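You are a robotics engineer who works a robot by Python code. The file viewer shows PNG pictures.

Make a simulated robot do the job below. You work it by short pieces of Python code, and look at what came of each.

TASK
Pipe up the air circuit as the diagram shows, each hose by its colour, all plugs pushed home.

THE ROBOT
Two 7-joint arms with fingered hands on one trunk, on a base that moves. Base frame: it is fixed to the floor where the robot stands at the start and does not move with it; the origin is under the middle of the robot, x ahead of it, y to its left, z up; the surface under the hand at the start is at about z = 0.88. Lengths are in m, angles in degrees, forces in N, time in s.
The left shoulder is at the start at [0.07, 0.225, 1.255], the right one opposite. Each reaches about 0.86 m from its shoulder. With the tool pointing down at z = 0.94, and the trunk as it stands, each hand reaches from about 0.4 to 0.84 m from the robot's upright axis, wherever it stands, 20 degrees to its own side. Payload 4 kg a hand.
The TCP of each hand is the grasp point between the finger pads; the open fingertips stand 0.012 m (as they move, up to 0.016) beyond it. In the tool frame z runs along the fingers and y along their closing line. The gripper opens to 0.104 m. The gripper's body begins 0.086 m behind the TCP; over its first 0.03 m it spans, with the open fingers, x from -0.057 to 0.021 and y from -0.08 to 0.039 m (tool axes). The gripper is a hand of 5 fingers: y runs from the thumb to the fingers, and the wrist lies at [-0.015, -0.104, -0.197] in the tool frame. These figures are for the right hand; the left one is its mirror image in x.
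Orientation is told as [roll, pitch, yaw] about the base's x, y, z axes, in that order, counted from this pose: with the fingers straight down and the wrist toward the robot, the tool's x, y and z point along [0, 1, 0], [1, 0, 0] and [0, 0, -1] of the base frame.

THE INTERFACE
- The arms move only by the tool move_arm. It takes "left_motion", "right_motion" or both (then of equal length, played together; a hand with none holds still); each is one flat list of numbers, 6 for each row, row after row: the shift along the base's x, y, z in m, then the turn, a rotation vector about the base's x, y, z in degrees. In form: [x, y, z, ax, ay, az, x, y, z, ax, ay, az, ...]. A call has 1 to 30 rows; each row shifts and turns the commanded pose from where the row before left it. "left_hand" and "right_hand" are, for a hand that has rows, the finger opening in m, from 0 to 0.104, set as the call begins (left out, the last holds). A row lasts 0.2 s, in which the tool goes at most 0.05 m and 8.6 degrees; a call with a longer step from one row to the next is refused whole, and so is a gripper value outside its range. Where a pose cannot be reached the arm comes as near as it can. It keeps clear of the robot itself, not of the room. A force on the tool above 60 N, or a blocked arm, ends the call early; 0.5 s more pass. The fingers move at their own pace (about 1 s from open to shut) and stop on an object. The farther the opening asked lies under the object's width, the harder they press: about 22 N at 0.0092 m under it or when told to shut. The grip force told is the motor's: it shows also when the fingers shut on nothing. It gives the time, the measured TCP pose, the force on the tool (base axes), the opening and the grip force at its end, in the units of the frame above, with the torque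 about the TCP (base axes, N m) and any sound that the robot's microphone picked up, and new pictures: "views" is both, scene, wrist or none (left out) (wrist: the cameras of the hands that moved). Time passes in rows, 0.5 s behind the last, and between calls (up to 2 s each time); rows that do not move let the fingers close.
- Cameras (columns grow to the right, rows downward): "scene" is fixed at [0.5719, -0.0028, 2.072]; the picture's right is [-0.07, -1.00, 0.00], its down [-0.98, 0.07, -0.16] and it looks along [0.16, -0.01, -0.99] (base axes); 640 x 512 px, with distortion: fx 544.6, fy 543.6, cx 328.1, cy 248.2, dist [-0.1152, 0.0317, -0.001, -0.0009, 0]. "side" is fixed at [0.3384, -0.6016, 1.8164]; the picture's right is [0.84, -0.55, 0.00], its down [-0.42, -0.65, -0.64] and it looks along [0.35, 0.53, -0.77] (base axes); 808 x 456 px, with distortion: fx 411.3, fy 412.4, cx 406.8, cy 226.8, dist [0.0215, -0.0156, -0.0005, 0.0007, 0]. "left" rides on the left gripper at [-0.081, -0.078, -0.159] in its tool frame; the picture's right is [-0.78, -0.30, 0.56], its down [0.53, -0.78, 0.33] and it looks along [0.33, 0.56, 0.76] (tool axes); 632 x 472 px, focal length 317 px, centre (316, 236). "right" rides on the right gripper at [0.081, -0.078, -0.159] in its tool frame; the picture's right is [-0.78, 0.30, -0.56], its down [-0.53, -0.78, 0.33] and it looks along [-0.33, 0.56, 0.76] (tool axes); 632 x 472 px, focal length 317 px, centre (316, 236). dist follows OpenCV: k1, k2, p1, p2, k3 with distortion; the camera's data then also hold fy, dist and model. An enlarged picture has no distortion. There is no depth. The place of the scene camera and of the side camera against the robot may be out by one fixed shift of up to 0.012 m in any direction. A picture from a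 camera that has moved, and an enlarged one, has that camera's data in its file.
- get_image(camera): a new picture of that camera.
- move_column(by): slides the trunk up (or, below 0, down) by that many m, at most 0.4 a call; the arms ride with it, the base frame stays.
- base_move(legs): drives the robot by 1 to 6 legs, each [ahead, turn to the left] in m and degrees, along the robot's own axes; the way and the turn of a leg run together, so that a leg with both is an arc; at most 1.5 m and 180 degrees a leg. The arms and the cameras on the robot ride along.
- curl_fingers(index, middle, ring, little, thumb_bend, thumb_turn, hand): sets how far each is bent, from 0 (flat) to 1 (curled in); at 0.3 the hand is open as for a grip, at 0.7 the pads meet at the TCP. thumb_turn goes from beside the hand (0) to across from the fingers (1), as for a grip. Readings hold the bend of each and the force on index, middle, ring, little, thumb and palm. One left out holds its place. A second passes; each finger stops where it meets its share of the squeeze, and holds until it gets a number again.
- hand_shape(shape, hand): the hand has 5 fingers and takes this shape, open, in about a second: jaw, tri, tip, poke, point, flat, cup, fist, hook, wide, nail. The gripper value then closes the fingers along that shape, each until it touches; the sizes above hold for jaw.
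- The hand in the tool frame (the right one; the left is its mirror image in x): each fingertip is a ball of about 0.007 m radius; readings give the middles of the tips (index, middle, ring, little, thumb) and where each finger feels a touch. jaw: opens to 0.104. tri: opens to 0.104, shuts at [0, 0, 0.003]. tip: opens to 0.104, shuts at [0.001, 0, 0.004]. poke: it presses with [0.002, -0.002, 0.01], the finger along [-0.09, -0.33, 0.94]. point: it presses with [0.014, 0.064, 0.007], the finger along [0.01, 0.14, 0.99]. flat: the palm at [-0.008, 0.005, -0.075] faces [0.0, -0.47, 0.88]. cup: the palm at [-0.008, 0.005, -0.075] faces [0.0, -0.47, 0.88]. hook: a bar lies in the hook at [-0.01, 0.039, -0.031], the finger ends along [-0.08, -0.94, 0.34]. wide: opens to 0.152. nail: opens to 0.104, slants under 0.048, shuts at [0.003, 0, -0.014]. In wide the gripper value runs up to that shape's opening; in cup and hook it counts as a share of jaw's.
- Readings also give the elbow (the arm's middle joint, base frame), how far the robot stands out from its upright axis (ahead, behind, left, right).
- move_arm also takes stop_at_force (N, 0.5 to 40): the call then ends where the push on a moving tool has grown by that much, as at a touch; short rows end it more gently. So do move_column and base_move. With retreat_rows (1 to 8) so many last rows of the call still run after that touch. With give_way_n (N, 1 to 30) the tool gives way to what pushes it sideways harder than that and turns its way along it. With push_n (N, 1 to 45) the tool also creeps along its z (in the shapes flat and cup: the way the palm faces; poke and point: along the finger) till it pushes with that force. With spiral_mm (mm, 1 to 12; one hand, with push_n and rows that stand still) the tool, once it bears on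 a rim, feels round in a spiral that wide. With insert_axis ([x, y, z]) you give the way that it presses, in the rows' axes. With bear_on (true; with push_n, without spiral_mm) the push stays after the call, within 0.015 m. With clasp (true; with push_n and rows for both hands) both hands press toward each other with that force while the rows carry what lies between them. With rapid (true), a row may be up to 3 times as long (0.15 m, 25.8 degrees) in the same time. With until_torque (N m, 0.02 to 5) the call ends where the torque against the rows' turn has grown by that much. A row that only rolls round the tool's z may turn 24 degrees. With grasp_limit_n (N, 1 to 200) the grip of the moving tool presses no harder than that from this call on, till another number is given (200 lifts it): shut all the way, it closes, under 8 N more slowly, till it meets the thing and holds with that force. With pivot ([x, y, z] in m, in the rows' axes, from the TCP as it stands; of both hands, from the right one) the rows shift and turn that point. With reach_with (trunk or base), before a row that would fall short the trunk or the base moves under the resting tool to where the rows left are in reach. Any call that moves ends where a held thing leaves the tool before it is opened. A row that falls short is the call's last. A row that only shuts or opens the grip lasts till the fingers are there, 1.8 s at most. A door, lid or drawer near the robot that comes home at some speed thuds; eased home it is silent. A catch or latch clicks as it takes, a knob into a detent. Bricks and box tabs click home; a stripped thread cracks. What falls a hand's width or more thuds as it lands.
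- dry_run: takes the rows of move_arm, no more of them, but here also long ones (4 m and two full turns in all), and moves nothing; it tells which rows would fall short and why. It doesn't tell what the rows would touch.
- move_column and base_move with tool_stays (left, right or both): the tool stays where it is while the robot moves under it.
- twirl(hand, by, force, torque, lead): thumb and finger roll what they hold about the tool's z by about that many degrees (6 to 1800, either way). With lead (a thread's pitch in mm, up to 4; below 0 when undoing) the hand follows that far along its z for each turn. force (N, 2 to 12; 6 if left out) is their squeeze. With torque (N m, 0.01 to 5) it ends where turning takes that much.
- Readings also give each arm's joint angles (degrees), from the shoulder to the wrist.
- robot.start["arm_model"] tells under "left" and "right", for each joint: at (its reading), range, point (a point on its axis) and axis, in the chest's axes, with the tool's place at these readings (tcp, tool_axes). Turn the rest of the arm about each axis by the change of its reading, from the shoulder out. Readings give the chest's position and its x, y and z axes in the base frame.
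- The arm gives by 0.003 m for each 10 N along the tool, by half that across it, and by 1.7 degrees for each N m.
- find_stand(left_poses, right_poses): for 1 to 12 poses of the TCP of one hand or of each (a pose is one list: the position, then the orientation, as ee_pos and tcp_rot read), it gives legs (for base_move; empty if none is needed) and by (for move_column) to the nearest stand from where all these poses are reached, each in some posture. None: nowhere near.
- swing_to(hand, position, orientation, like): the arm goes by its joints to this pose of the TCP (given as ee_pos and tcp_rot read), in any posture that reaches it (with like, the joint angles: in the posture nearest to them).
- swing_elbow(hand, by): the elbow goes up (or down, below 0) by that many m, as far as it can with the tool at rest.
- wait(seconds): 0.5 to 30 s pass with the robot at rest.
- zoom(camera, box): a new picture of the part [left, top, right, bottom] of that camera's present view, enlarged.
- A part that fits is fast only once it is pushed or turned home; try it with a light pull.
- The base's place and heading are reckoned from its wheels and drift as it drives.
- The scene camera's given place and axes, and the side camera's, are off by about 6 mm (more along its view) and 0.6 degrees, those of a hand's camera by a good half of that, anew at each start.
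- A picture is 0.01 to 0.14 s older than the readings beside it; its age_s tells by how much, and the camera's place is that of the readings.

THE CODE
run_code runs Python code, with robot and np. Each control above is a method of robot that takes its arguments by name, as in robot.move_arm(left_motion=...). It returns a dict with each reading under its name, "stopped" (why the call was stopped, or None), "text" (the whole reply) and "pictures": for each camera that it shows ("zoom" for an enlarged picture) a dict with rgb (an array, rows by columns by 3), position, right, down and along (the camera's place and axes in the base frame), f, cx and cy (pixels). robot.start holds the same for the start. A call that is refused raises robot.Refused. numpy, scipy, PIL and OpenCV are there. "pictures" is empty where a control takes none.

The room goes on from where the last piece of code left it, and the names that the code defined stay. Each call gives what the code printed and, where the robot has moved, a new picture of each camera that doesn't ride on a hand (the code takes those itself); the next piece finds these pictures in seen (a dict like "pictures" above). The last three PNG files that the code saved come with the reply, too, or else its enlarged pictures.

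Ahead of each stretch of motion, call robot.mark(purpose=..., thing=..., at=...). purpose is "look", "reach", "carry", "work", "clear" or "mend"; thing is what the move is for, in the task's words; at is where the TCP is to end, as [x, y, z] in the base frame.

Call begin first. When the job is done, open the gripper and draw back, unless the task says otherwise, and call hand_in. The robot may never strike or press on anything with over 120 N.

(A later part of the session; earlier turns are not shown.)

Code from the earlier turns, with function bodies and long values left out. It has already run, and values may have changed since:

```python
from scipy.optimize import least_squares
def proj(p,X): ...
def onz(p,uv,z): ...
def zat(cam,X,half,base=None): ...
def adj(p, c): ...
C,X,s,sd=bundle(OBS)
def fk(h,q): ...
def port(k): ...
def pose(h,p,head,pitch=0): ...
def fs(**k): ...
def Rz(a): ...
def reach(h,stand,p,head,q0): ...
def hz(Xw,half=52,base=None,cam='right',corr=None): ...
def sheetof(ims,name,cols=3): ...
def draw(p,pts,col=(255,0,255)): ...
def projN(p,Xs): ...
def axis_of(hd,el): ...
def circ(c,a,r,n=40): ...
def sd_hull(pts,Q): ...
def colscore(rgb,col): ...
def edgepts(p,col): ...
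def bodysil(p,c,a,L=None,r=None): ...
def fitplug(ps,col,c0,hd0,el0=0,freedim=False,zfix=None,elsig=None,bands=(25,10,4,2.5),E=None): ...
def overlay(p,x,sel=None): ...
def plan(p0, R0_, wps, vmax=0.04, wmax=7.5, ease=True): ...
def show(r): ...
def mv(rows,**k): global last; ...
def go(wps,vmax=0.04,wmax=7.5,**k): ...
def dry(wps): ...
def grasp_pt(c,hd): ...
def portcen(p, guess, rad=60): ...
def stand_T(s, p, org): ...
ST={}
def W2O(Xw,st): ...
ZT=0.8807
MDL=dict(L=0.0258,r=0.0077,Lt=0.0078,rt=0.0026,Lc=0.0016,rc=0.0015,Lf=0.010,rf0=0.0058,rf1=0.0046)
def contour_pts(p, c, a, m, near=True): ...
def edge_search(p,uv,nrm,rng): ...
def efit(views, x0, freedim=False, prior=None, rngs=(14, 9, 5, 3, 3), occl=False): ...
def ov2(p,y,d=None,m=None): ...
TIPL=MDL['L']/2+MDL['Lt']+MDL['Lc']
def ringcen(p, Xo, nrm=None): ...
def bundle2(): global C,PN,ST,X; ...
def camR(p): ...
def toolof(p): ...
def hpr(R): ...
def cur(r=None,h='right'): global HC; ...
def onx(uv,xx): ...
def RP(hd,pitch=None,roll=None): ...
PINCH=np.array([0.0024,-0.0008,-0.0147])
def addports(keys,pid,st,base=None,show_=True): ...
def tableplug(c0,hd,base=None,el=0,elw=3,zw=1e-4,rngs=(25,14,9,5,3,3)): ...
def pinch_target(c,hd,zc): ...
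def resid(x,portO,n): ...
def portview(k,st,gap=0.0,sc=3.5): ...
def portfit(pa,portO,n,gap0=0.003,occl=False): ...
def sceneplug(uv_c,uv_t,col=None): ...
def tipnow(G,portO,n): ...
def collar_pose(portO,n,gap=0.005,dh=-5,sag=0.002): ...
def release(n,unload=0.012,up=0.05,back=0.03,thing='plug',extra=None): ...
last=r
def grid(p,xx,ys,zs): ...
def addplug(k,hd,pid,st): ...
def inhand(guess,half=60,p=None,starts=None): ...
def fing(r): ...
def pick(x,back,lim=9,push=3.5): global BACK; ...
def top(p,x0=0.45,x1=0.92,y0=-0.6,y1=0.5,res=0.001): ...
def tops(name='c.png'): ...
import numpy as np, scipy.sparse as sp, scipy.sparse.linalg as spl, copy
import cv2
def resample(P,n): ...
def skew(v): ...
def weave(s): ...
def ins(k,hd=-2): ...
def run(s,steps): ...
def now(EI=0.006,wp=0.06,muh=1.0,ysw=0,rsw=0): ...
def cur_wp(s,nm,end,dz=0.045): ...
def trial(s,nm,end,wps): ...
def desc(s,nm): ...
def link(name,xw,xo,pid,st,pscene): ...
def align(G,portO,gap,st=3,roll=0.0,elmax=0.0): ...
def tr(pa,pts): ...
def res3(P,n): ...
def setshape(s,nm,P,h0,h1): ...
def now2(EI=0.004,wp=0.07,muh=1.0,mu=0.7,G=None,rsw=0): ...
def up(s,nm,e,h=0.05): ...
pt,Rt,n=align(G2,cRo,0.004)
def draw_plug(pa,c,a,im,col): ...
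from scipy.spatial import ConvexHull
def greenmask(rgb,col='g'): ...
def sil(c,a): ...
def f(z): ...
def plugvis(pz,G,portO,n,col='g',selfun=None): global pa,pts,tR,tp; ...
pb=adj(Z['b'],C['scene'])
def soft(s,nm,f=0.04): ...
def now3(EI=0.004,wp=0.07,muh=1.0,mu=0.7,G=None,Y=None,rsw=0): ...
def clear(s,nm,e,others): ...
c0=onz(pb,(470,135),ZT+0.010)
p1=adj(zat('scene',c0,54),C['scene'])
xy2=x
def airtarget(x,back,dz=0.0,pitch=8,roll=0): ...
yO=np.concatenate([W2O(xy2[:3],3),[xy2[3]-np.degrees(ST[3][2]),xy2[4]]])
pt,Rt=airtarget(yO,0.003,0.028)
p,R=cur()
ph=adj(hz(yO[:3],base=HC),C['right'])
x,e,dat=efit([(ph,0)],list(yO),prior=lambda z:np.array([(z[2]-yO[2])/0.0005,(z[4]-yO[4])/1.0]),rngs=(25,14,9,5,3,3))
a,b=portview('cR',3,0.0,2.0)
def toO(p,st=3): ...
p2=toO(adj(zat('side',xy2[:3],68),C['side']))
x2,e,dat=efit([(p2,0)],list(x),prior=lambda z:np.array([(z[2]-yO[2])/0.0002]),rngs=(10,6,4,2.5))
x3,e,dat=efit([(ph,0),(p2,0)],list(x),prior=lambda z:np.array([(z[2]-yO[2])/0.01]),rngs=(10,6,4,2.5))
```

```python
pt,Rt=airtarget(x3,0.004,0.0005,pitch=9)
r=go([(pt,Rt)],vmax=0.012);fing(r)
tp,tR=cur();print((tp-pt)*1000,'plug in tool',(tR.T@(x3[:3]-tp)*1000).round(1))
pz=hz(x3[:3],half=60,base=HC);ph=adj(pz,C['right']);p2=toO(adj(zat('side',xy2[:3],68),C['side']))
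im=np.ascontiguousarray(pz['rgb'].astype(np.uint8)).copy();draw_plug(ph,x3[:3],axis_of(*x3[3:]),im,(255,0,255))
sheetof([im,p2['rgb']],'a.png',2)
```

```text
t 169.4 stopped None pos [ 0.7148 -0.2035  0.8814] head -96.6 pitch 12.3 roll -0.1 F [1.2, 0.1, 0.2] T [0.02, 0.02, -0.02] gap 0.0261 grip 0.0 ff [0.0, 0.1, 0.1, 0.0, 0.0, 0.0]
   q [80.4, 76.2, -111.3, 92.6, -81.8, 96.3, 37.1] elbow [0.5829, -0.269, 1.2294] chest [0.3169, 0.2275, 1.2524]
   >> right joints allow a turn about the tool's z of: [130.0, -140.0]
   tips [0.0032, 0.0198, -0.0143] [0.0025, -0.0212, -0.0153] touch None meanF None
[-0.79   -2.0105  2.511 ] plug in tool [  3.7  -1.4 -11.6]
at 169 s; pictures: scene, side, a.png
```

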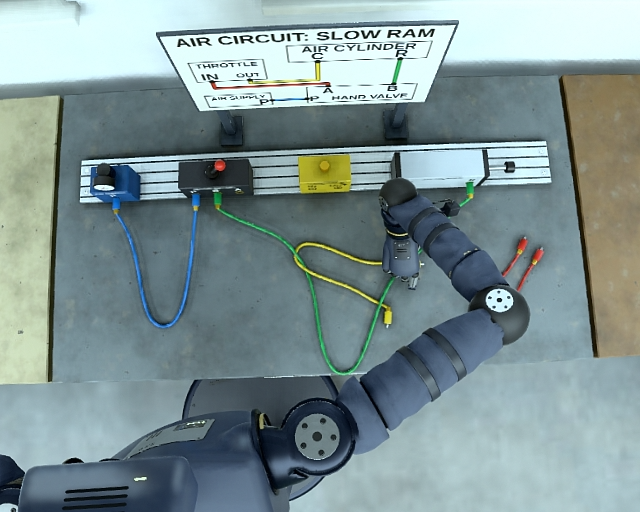

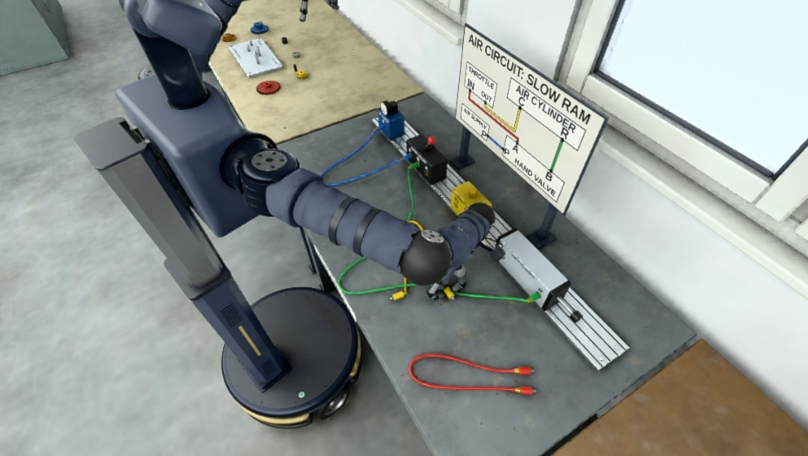

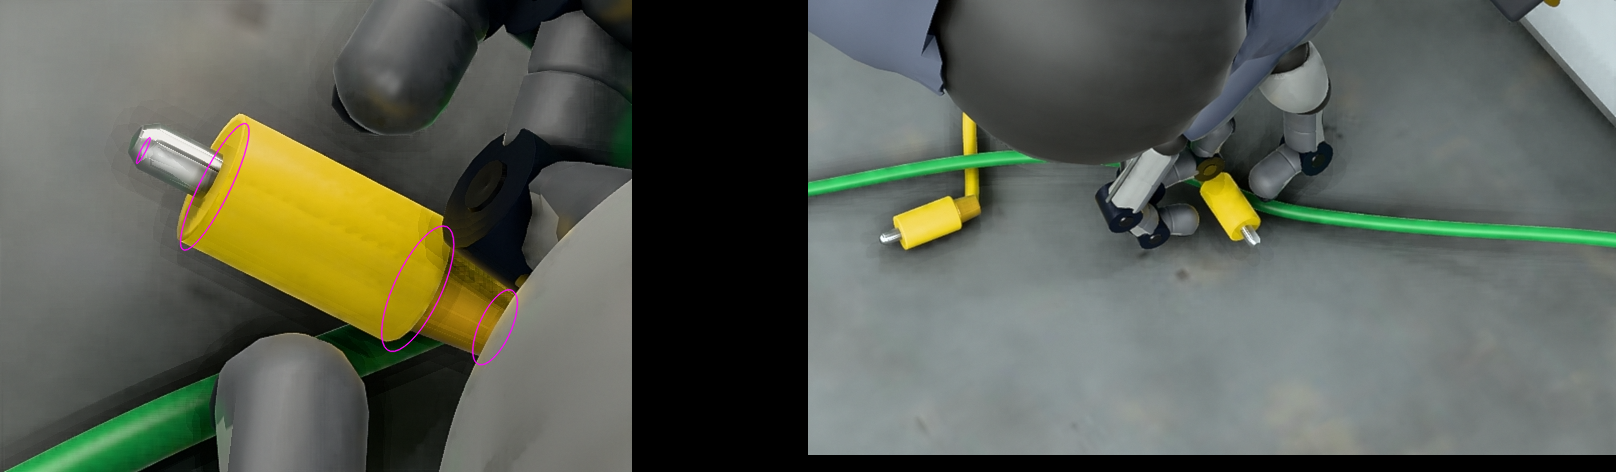

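```python
x4,e,dat=efit([(ph,0)],list(x3),prior=lambda z:np.array([(z[2]-x3[2])/0.0003,(z[4]-x3[4])/1.0]),rngs=(14,9,5,3,3),occl=True);print(x4,e,dat[0][2].sum())
c=tR.T@(x4[:3]-tp);dv=tR@(c-np.array([0.0062,-0.0008,-0.0142]));print(c*1000,dv*1000)
r=mv([list(dv)+[0,0,0]]+[[0]*6]*5,right_hand=0.0,grasp_limit_n=11);fing(r)
a0=np.array([np.cos(np.radians(9)),0,np.sin(np.radians(9))])
G,im,xx=inhand((PINCH+a0*0.004,a0))
sheetof([im,zat('side',xy2[:3],68)['rgb']],'a.png',2)
```

```text
[  0.7147  -0.2048   0.8942 -96.0411   3.0549] 0.48507520877724936 90
[  4.631   -0.7451 -11.9288] [ 0.0593  1.0468 -2.5542]
t 171.1 stopped None pos [ 0.7163 -0.2012  0.8788] head -96.6 pitch 12.3 roll -0.1 F [-1.1, -0.2, -0.4] T [0.0, 0.0, 0.0] gap 0.0084 grip 10.4 ff [11.2, 0.0, 0.0, 0.1, 10.9, 0.0]
   q [80.0, 75.9, -111.4, 92.3, -81.8, 95.8, 37.2] elbow [0.5843, -0.2679, 1.2282] chest [0.3168, 0.2276, 1.2524]
   >> right joints allow a turn about the tool's z of: [130.0, -140.0]
   tips [0.0044, 0.0104, -0.0129] [0.0034, -0.013, -0.0149] touch [[0.0029, 0.0063, -0.0142], None, None, None, [0.0032, -0.0088, -0.0154]] meanF [0.78, -0.18, 1.0]
in hand c [  6.67  -1.26 -13.85] at pinch [  3.   -1.  -14.5] ym -0.8 axis yaw -3.7 pitch 9.7 world hd -92.9 el 2.5 rms 0.40 101
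at 171 s; pictures: scene, side, a.png
```

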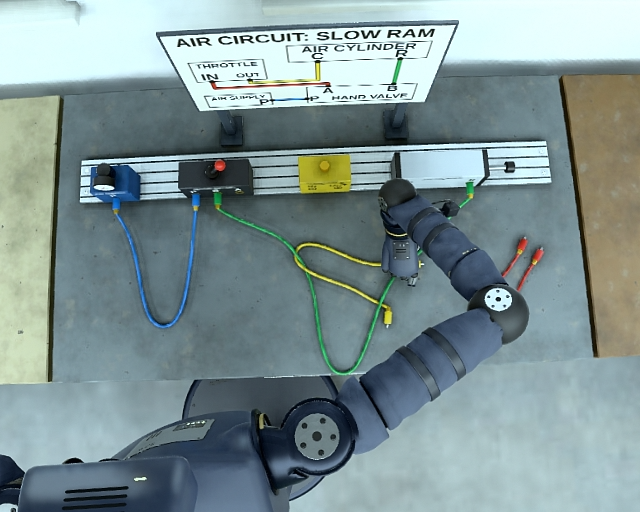

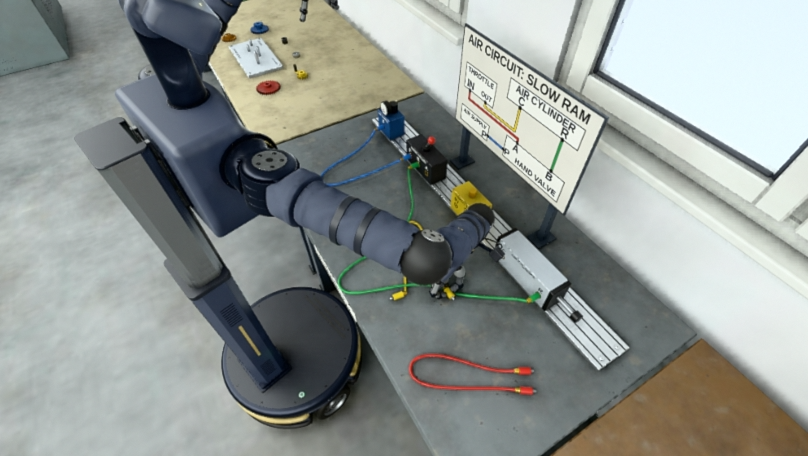

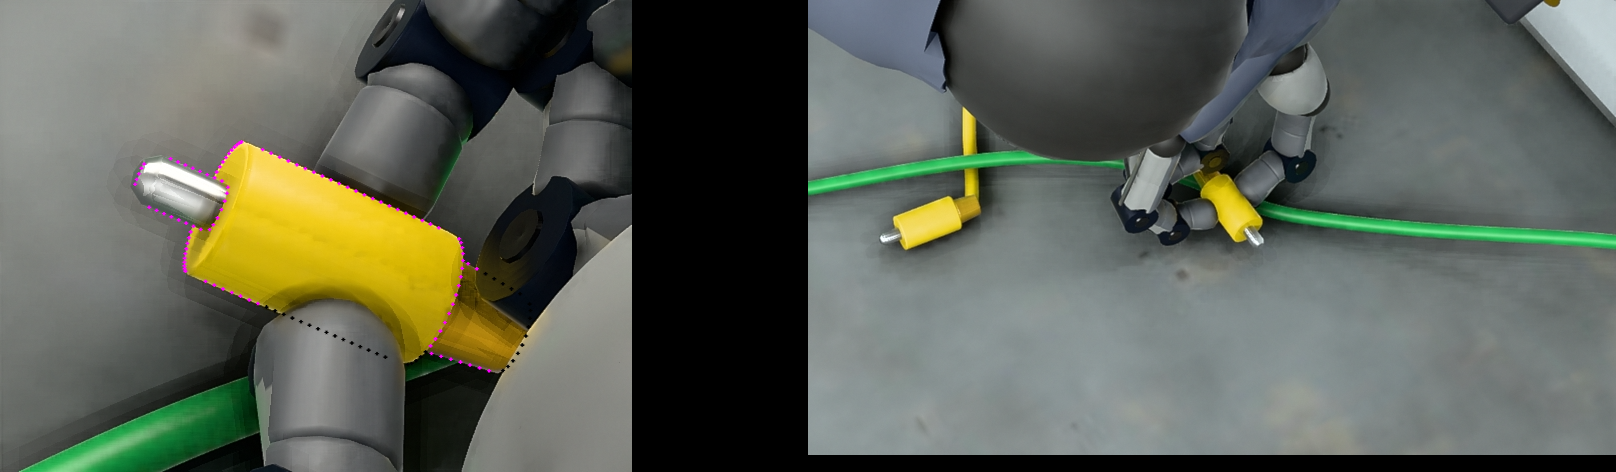

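```python
tOo=W2O(X['tO'],3)
ptS,RtS,n=align(G,tOo,0.065);left=np.cross([0,0,1],n)
p,R=cur()
wps=[(p+[0.002,0.012,0.026],R),(np.array([0.735,-0.10,0.915]),RP(-82,10)),(np.array([0.745,-0.025,0.915]),RP(-62,10))]
dry(wps+[(ptS,RtS),(ptS+n*0.09,RtS)]);print(ptS,hpr(RtS))
robot.mark(purpose='carry',thing='first yellow plug to throttle OUT',at=[float(v) for v in ptS+n*0.06])
rows=np.vstack([[[0,0,0.006,0,0,0]],plan(p+[0,0,0.006],R,wps,vmax=0.022,wmax=6)]);print(len(rows))
r=mv(rows);fing(r)
G2,im,xx=inhand(G)
cv2.imwrite('a.png',im[...,::-1]);tops()
```

```text
every row is in reach
right fingertips at the last pose, as now bent (base frame): [[0.892, -0.062, 0.924], [0.873, -0.046, 0.961], [0.857, -0.042, 0.966], [0.845, -0.041, 0.97], [0.893, -0.038, 0.926]]
[ 0.8    -0.0485  0.9106] [-5.69  9.76  0.  ]
11
t 173.8 stopped None pos [ 0.7465 -0.0241  0.9142] head -61.6 pitch 9.7 roll -0.4 F [-0.3, -0.9, 0.0] T [-0.01, 0.02, 0.0] gap 0.008 grip 10.7 ff [11.7, 0.0, 0.1, 0.1, 11.5, 0.0]
   q [88.2, 53.4, -113.5, 107.2, -83.1, 100.9, 40.3] elbow [0.6834, -0.1889, 1.2351] chest [0.3151, 0.2283, 1.2484]
   >> right joints allow a turn about the tool's z of: [140.0, -130.0]
   tips [0.0049, 0.0099, -0.0126] [0.0034, -0.013, -0.0149] touch [[0.0044, 0.0055, -0.0144], None, None, None, [0.0028, -0.0089, -0.0156]] meanF None
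in hand c [  6.82  -1.13 -13.61] at pinch [  3.   -0.7 -13.9] ym -1.0 axis yaw -6.7 pitch 4.5 world hd -55.0 el 5.2 rms 0.56 97
at 174 s; pictures: scene, side, a.png, c.png
```

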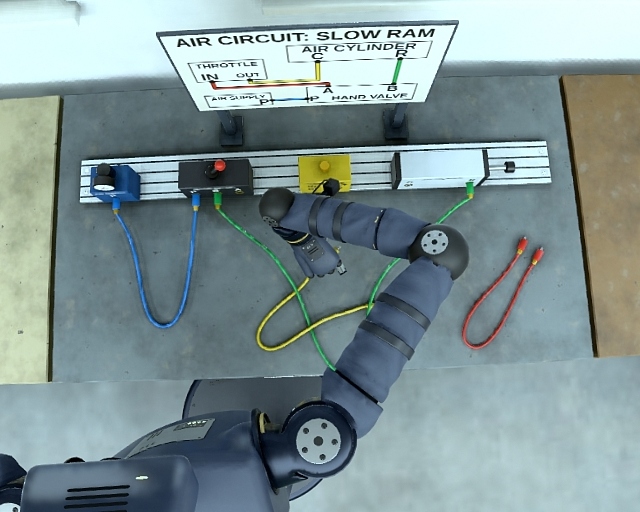

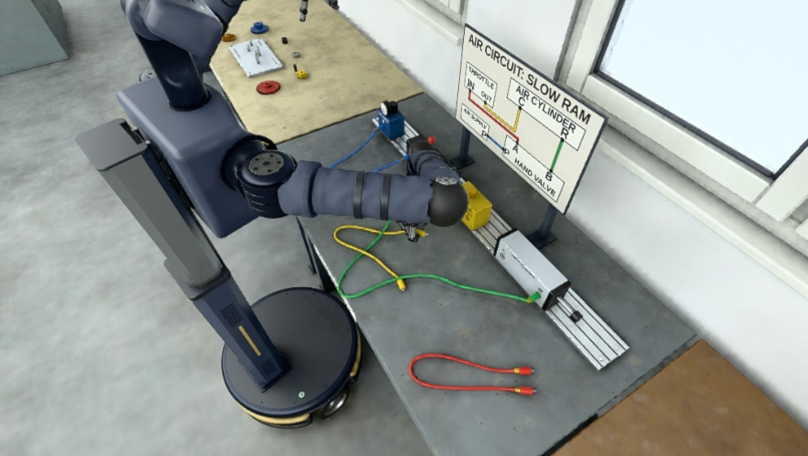

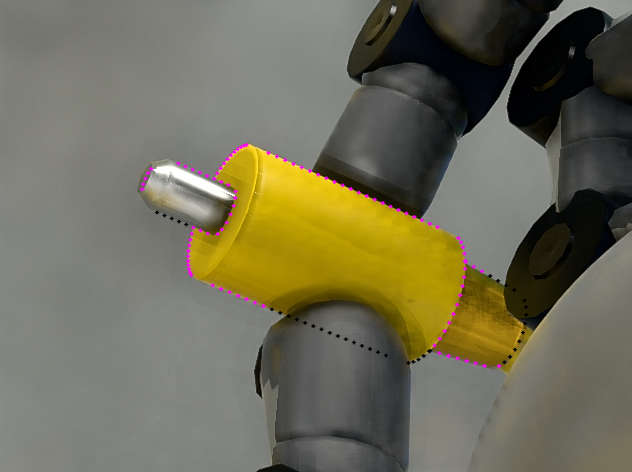

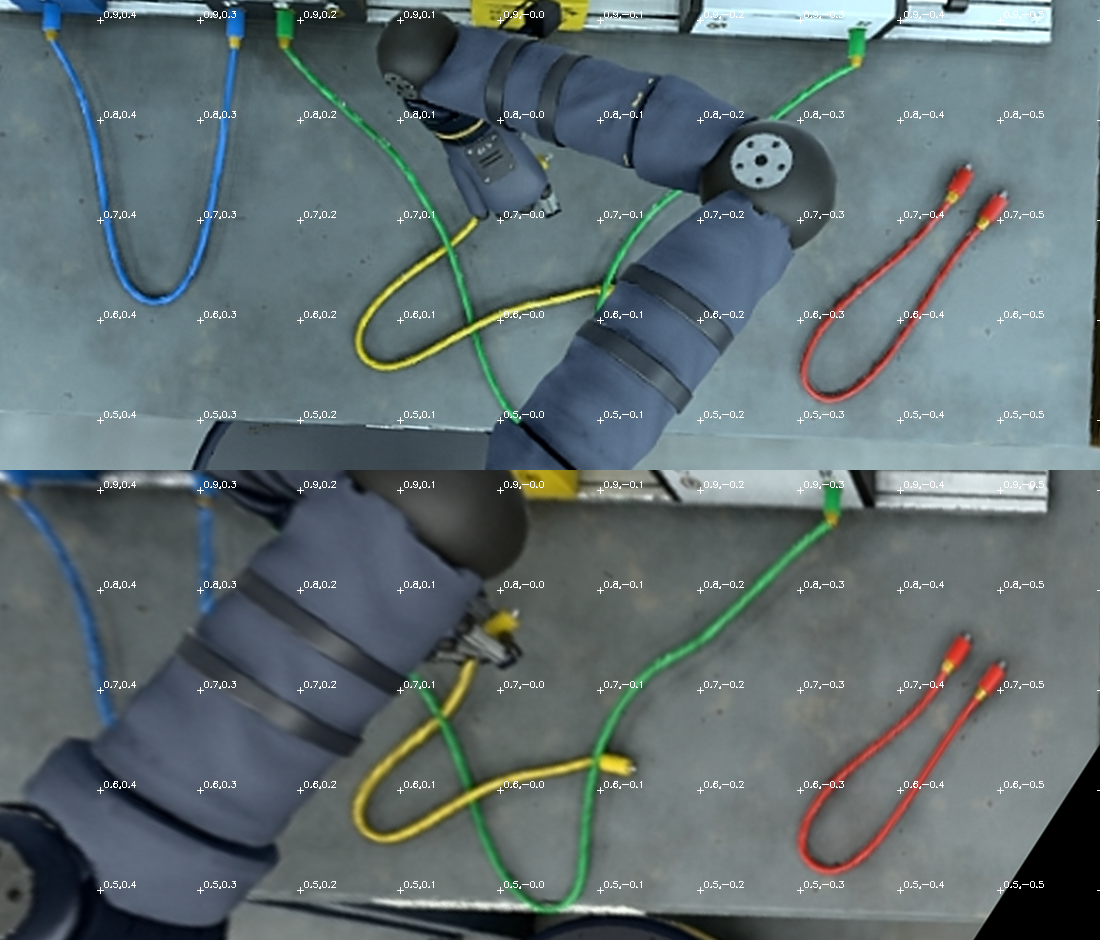

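```python
ptS,RtS,n=align(G2,tOo,0.072);left=np.cross([0,0,1],n);print(ptS,hpr(RtS))
r=go([(ptS,RtS)],vmax=0.025,wmax=6);fing(r)
G3,im,xx=inhand(G2)
pzs={k:hz(W2O(X[k],3),base=HC) for k in('tO','tI')}
ims=[]
for k,pz in pzs.items():
    pa=adj(pz,C['right']);uv,xr,e,im_=ringcen(pa,W2O(X[k],3));print(k,uv.round(1),(xr*[1000,1000,1]).round(2),round(e,2),proj(pa,W2O(X[k],3)));ims.append(im_)
sheetof([im]+ims,'a.png',3);tops()
```

```text
[ 0.7915 -0.0477  0.9113] [-8.68  4.49  0.  ]
t 176.3 stopped None pos [ 0.7925 -0.0488  0.91  ] head -8.7 pitch 4.9 roll 0.1 F [0.2, 0.2, 0.0] T [-0.02, 0.0, -0.05] gap 0.0074 grip 11.0 ff [11.1, 0.0, 0.0, 0.0, 11.3, 0.0]
   q [92.3, 55.6, -121.1, 114.7, -110.9, 99.4, -5.2] elbow [0.6761, -0.1967, 1.2468] chest [0.3165, 0.2284, 1.2516]
   >> right joints allow a turn about the tool's z of: [200.0, -130.0]
   tips [0.0049, 0.0099, -0.0126] [0.0056, -0.0141, -0.0158] touch [[0.0052, 0.006, -0.0143], None, None, None, [0.0052, -0.0083, -0.0152]] meanF None
in hand c [  7.6   -0.82 -13.75] at pinch [  3.   -0.9 -13.7] ym -1.6 axis yaw 1.2 pitch -0.7 world hd -10.0 el 5.6 rms 0.57 105
tO [336.7 235.5] [-4.27 -7.92  1.06] 0.88 [315.1723 234.2499]
tI [318.4 148.5] [-3.22 12.    1.1 ] 1.21 [313.2309 234.6178]
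at 183 s; pictures: scene, side, a.png, c.png
```

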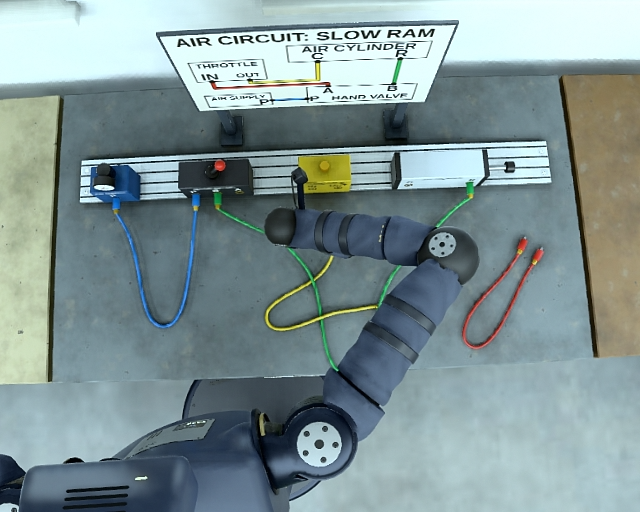

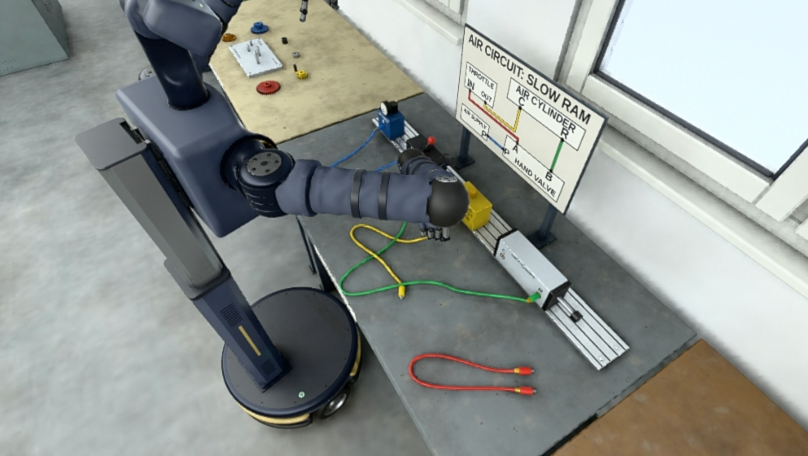

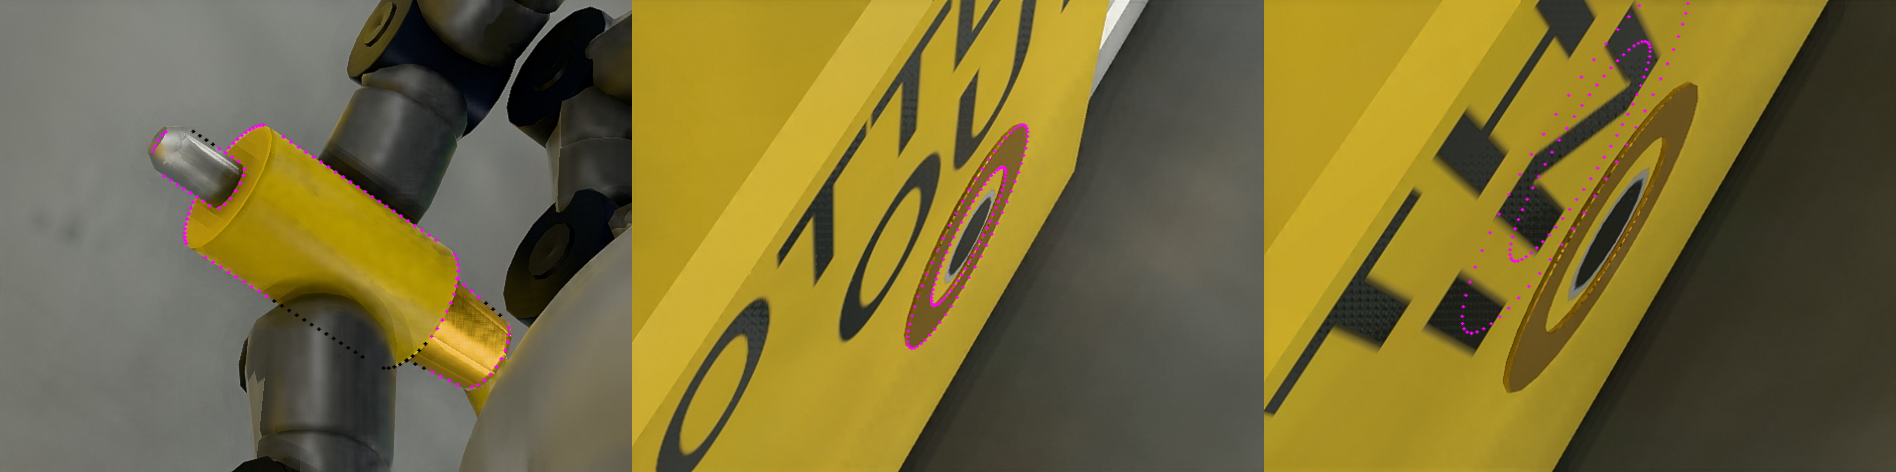

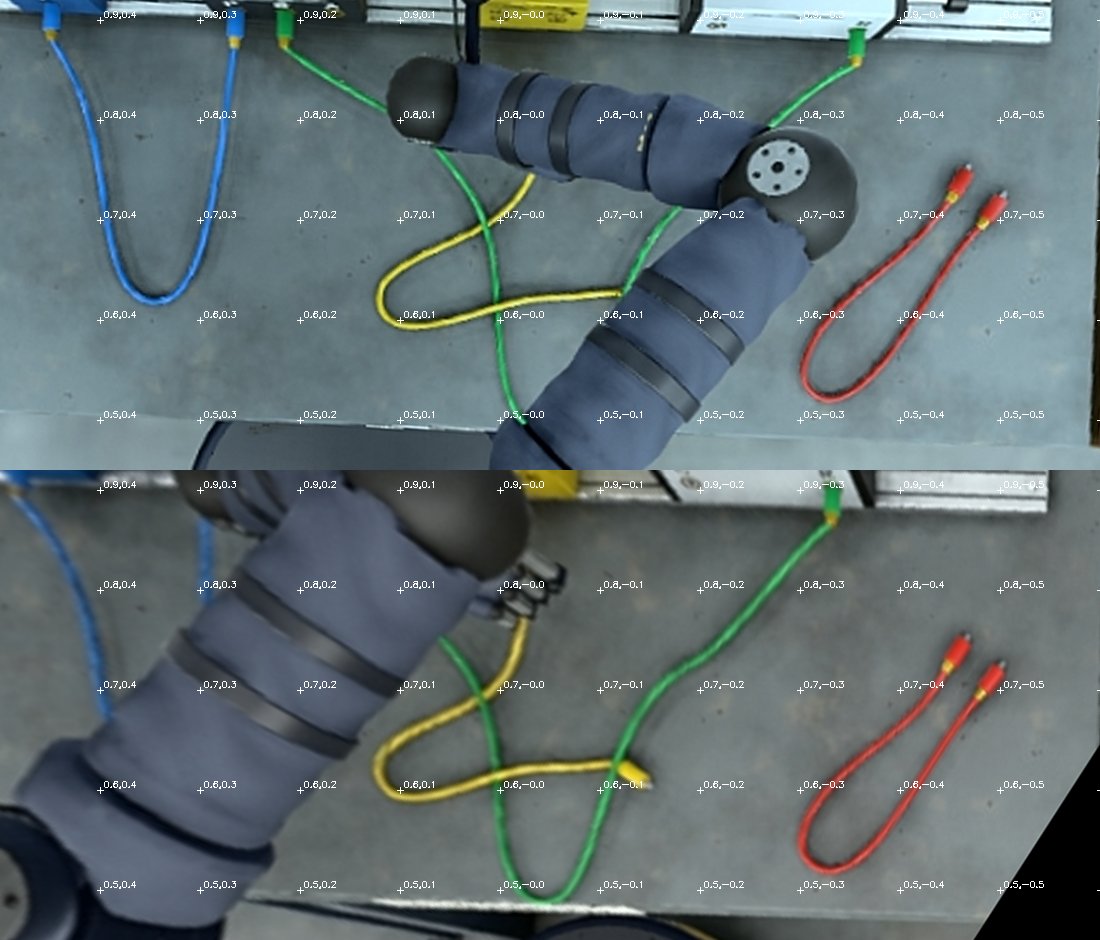

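```python
def ringhull(pz,cond):
    rgb=cv2.GaussianBlur(pz['rgb'].astype(np.float32),(0,0),0.7);m=cond(rgb[...,0],rgb[...,1],rgb[...,2]).astype(np.uint8)
    m=cv2.morphologyEx(m,cv2.MORPH_OPEN,np.ones((3,3),np.uint8));nl,lab,st_,_=cv2.connectedComponentsWithStats(cv2.dilate(m,np.ones((7,7),np.uint8)));j=1+st_[1:,4].argmax()
    ys,xs=np.nonzero((lab==j)&(m>0));hull=cv2.convexHull(np.stack([xs,ys],1).astype(np.int32));Mo=cv2.moments(hull);return np.array([Mo['m10'],Mo['m01']])/Mo['m00'],hull
ims=[];MEAS={}
for k,pz in pzs.items():
    uv,hull=ringhull(pz,lambda r,g,b:(r>g*1.24)&(g>b*1.8));pa=adj(pz,C['right']);Po=W2O(X[k],3)
    MEAS[k]=onz(pa,uv,Po[2]);print(k,uv,(MEAS[k]-Po)*1000)
    im=np.ascontiguousarray(pz['rgb'].astype(np.uint8)).copy();cv2.polylines(im,[hull],True,(255,0,255),1);ims.append(im)
tOo=W2O(X['tO'],3)*0.3+0.7*MEAS['tO']
pt,Rt,n=align(G3,tOo,0.005);print(pt,hpr(Rt))
h_=hpr(Rt);Rt=RP(h_[0],h_[1]+1.5);pt=tOo-n*0.005-Rt@(G3[0]+G3[1]*TIPL)
r=go([(pt,Rt)],vmax=0.016);fing(r)
G4,im,xx=inhand(G3);d=resid(xx,tOo,n)
sheetof(ims+[im],'a.png',3);a,b=portview('tO',3,0.013,2.2);sheetof([a,b],'b.png',2)
```

```text
tO [333.0415 234.9552] [-1.0956 -0.4814  0.    ]
tI [335.843  236.8299] [-1.1344 -0.174   0.    ]
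[ 0.8558 -0.0509  0.9118] [-0.84 -0.7   0.  ]
t 187.6 stopped None pos [ 0.8593 -0.0502  0.9103] head -0.8 pitch 0.6 roll 0.1 F [-0.6, 0.7, -1.0] T [0.04, 0.01, 0.01] gap 0.0072 grip 10.9 ff [11.7, 0.0, 0.1, 0.0, 11.8, 0.0]
   q [92.8, 51.0, -119.8, 100.6, -110.5, 95.9, -24.3] elbow [0.696, -0.1734, 1.2538] chest [0.3163, 0.2282, 1.2516]
   >> right joints allow a turn about the tool's z of: [220.0, -120.0]
   tips [0.0028, 0.01, -0.0132] [0.0034, -0.0142, -0.0149] touch [[0.004, 0.0064, -0.0126], None, None, None, [0.0042, -0.0094, -0.0141]] meanF None
in hand c [  7.22  -1.13 -14.63] at pinch [  3.   -1.5 -13.6] ym -1.6 axis yaw 5.0 pitch -13.4 world hd -5.7 el 14.0 rms 0.46 56
tip from port: along -4.5 left -0.6 up 5.1 | heading err -3.7 el 14.0
at 188 s; pictures: scene, side, a.png, b.png
```

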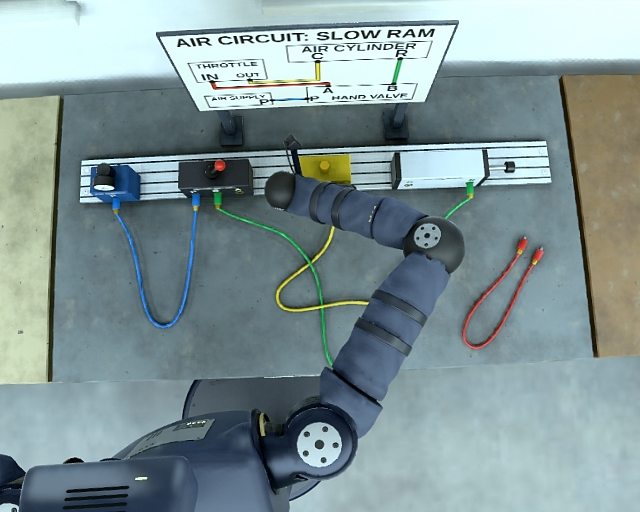

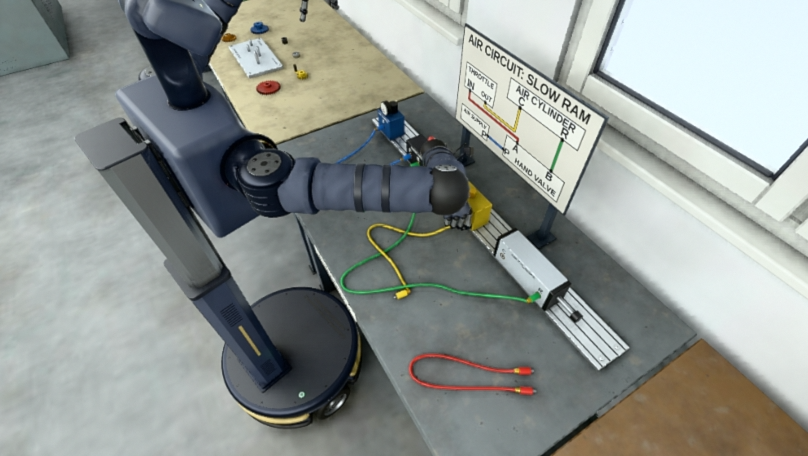

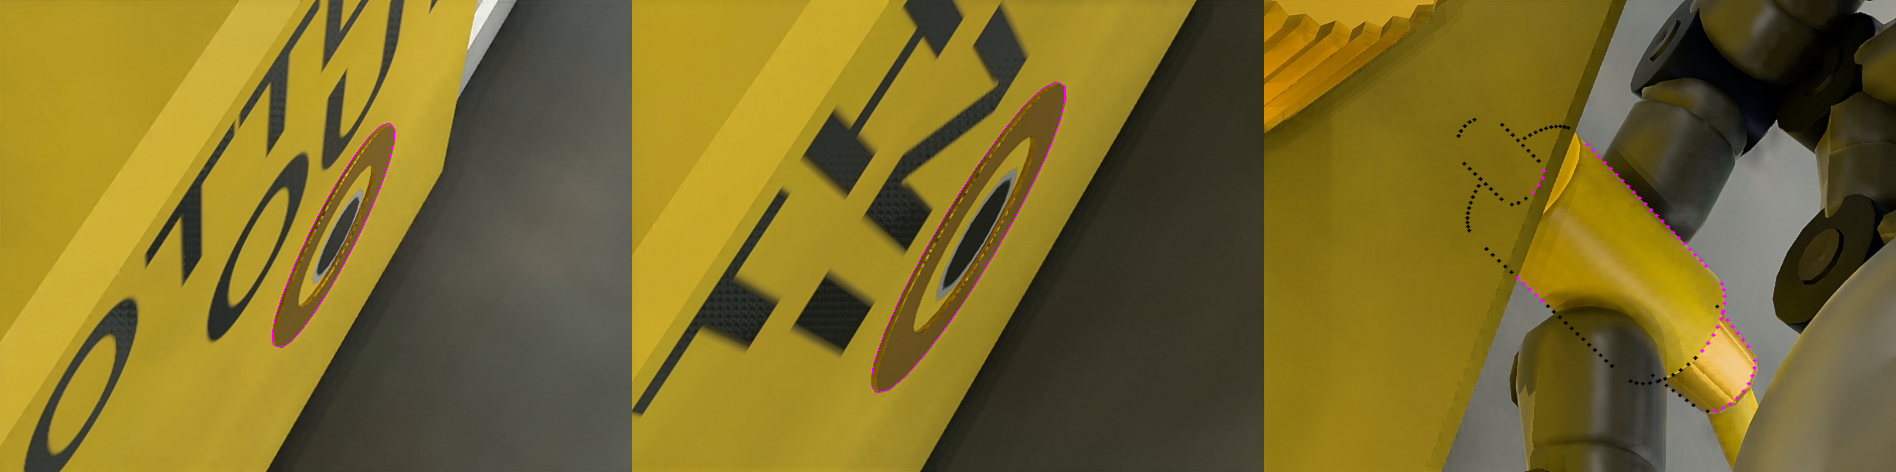

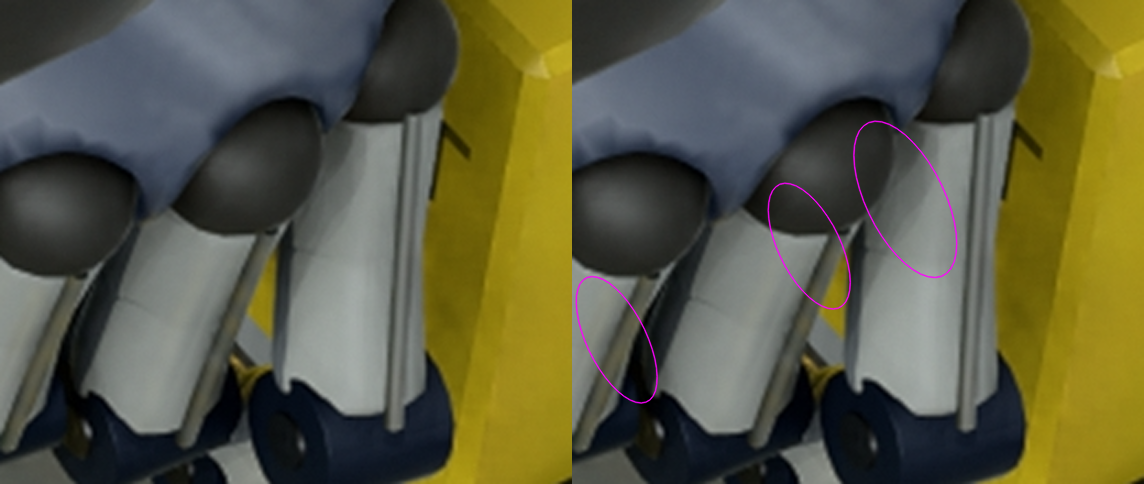

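```python
tp,tR=cur();pz=hz(tp+tR@np.array([0.0,0,-0.012]),half=52,base=HC);pa=adj(pz,C['right'])
im=cv2.resize(pz['rgb'].astype(np.uint8),None,fx=2,fy=2,interpolation=cv2.INTER_CUBIC)
cv2.imwrite('a.png',im[...,::-1])
ps=zat('side',tp+[-0.05,0.0,0.0],68);cv2.imwrite('b.png',ps['rgb'][...,::-1].astype(np.uint8))
```

```text
at 188 s; pictures: a.png, b.png
```

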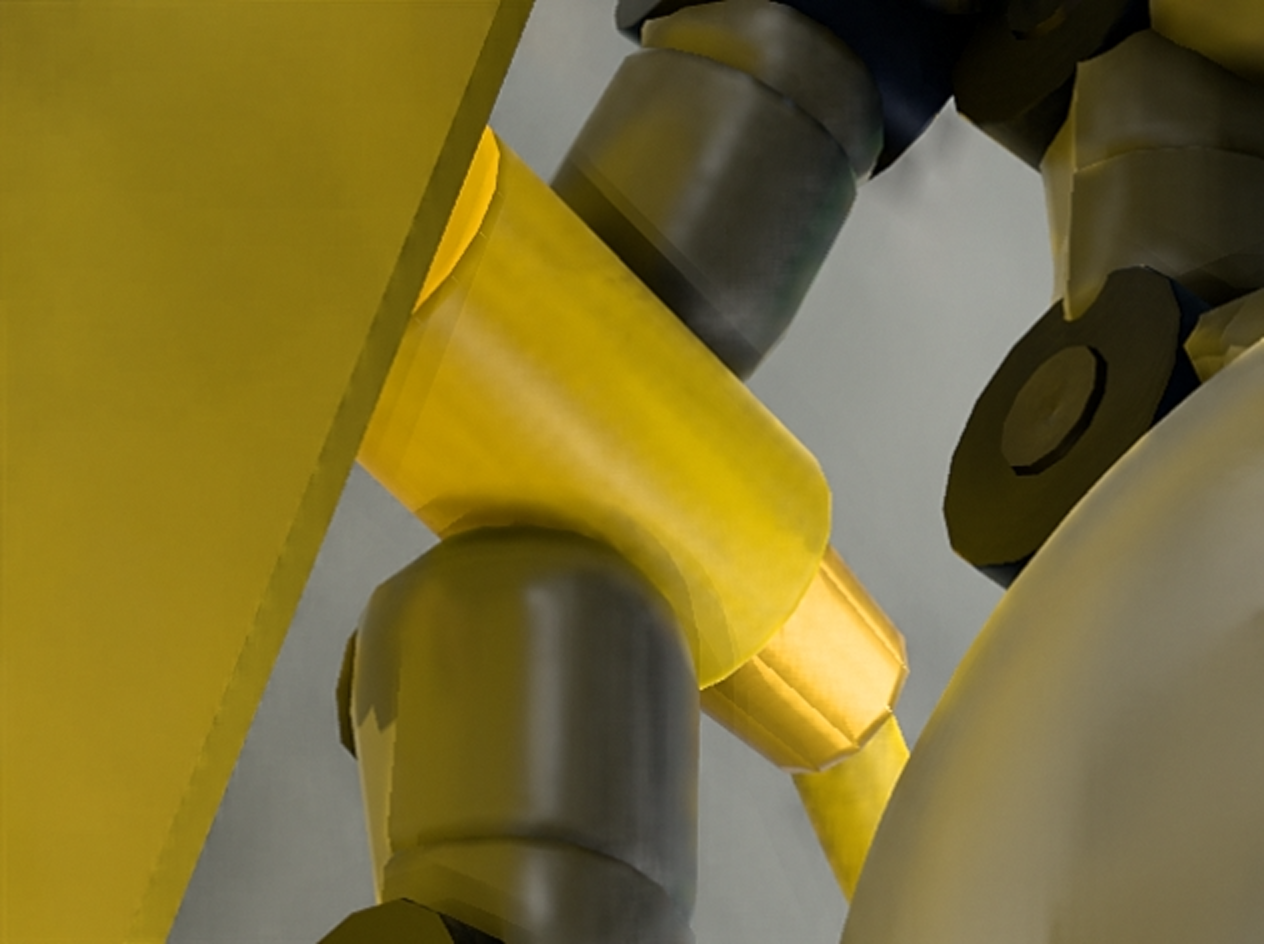

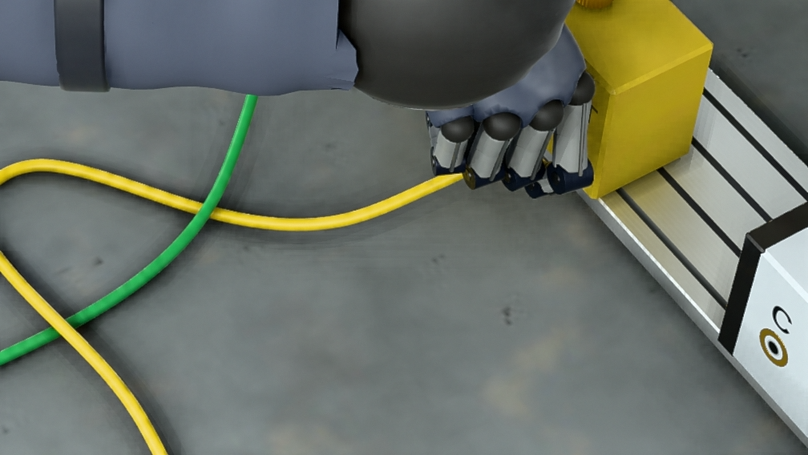

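```python
def polyd(P,q):
    A=P[:-1][None];B=P[1:][None];q=q[:,None];t=np.clip(((q-A)*(B-A)).sum(2)/((B-A)**2).sum(2),0,1);D=q-A-t[...,None]*(B-A);dd=np.linalg.norm(D,axis=2);j=dd.argmin(1);i=np.arange(len(j))
    e=(B-A)[0][j];return dd[i,j]*np.sign(e[:,0]*D[i,j,1]-e[:,1]*D[i,j,0])
def manfit(pa,x0,front,side,rear,cside,cend,tp,tR,zp=-0.0138,zs=0.001,fix=None):
    ft=np.array(last['right_fingertips']);ym=(ft[0,1]+ft[4,1])/2+0.0005;L=MDL['L']/2
    def f(z):
        a=axis_of(z[3],z[4]);c=z[:3];cp=lambda s_,r_:projN(pa,circ(c+a*s_,a,r_))
        F,Rr,C0,C1=cp(L,MDL['r']),cp(-L,MDL['r']),cp(-L,MDL['rf0']),cp(-L-MDL['Lf'],MDL['rf1'])
        cl=lambda P:np.vstack([P,P[:1]]) if np.linalg.norm(P[0]-P[-1])>1e-6 else P
        hd=lambda P,q:(lambda E:(q@E[:,:2].T+E[:,2]).max(1))(ConvexHull(P).equations)
        r=[hd(F,front),hd(np.vstack([F,Rr]),side),hd(Rr,rear),hd(np.vstack([C0,C1]),cside),hd(C1,cend)]
        cc=tR.T@(c-tp);aa=tR.T@a;q=cc+aa/aa[0]*(0.003-cc[0])
        return np.concatenate(r+[[(q[1]-ym)/0.0003,(q[2]-zp)/zs]]+([[(np.degrees(np.arctan2(aa[1],aa[0]))-fix)*20]] if fix is not None else []))
    s_=least_squares(f,x0,x_scale=[1e-3]*3+[2,2]);z=s_.x;c=tR.T@(z[:3]-tp);a=tR.T@axis_of(z[3],z[4])
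    print('c',(c*1000).round(1),'yaw %.1f pitch %.1f'%(np.degrees(np.arctan2(a[1],a[0])),np.degrees(np.arcsin(a[2]))),'ssq %.1f'%(s_.fun**2).sum());return z,(c,a)
H2=lambda L_:(np.array(L_,float)+0.5)/2-0.5
pts_=[H2(q) for q in ([(497,150),(497,185),(488,212),(470,245),(445,282),(420,310)],[(500,138),(550,187),(750,385),(812,452),(358,461),(400,502),(440,537)],[(826,485),(831,520),(824,555),(805,595),(780,630),(750,660),(720,681)],[(835,550),(870,590),(900,632),(705,712),(745,743),(780,767)],[(907,670),(860,750),(830,767),(805,772)])]
for fix in(None,0,2.5,5,8):
    z,Gm=manfit(pa,xx,*pts_,tp,tR,fix=fix);resid(z,tOo,n)
```

```text
c [  6.9  -1.  -14.4] yaw 5.4 pitch -12.6 ssq 30.6
tip from port: along -4.8 left -0.8 up 4.5 | heading err -4.1 el 13.2
c [ 10.9  -4.9 -21.3] yaw 0.4 pitch -16.4 ssq 971.1
tip from port: along -1.3 left 5.0 up 12.8 | heading err 0.8 el 17.0
c [  9.   -3.1 -18. ] yaw 2.7 pitch -14.7 ssq 295.3
tip from port: along -2.9 left 2.3 up 8.9 | heading err -1.5 el 15.3
c [  7.2  -1.3 -14.9] yaw 5.0 pitch -12.9 ssq 35.8
tip from port: along -4.5 left -0.4 up 5.1 | heading err -3.8 el 13.5
c [  5.1   0.7 -11.3] yaw 7.8 pitch -10.5 ssq 229.2
tip from port: along -6.4 left -3.5 up 0.6 | heading err -6.6 el 11.1
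at 188 s; pictures: none, as the robot has not moved
```

```python
z,G4=manfit(pa,xx,*pts_,tp,tR)
h_=hpr(tR);Rt=RP(h_[0]+3,h_[1]+1);pt=tOo-n*0.002-Rt@(G4[0]+G4[1]*TIPL)
robot.mark(purpose='work',thing='yellow plug into throttle OUT',at=[float(v) for v in pt+n*0.011+[0,0,0.005]])
rows=plan(tp,tR,[(pt,Rt)],vmax=0.004);r=mv(rows);fing(r)
tipnow(G4,tOo,n);tp,tR=cur()
pz=hz(tp+tR@np.array([0.0,0,-0.012]),half=52,base=HC);pa=adj(pz,C['right'])
im=np.ascontiguousarray(pz['rgb'].astype(np.uint8)).copy();draw_plug(pa,tp+tR@G4[0],tR@G4[1],im,(255,0,255))
cv2.imwrite('a.png',cv2.resize(im,None,fx=2,fy=2,interpolation=cv2.INTER_CUBIC)[...,::-1])
```

```text
c [  6.9  -1.  -14.4] yaw 5.4 pitch -12.6 ssq 30.6
t 188.2 stopped None pos [ 0.8622 -0.0526  0.9062] head 1.8 pitch 1.8 roll -0.2 F [-0.5, -0.3, -0.6] T [0.01, -0.02, 0.0] gap 0.0072 grip 10.7 ff [11.7, 0.1, 0.0, 0.1, 11.6, 0.1]
   q [92.6, 51.7, -120.4, 101.6, -113.1, 94.1, -25.4] elbow [0.692, -0.181, 1.2484] chest [0.3163, 0.2281, 1.2516]
   >> right joints allow a turn about the tool's z of: [220.0, -110.0]
   tips [0.0028, 0.01, -0.0132] [0.0034, -0.0142, -0.0149] touch [[0.0041, 0.006, -0.0133], None, None, None, [0.0046, -0.0086, -0.0144]] meanF None
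tip (if unslipped) along -2.9 left 0.5 up 1.8
at 190 s; pictures: scene, side, a.png
```

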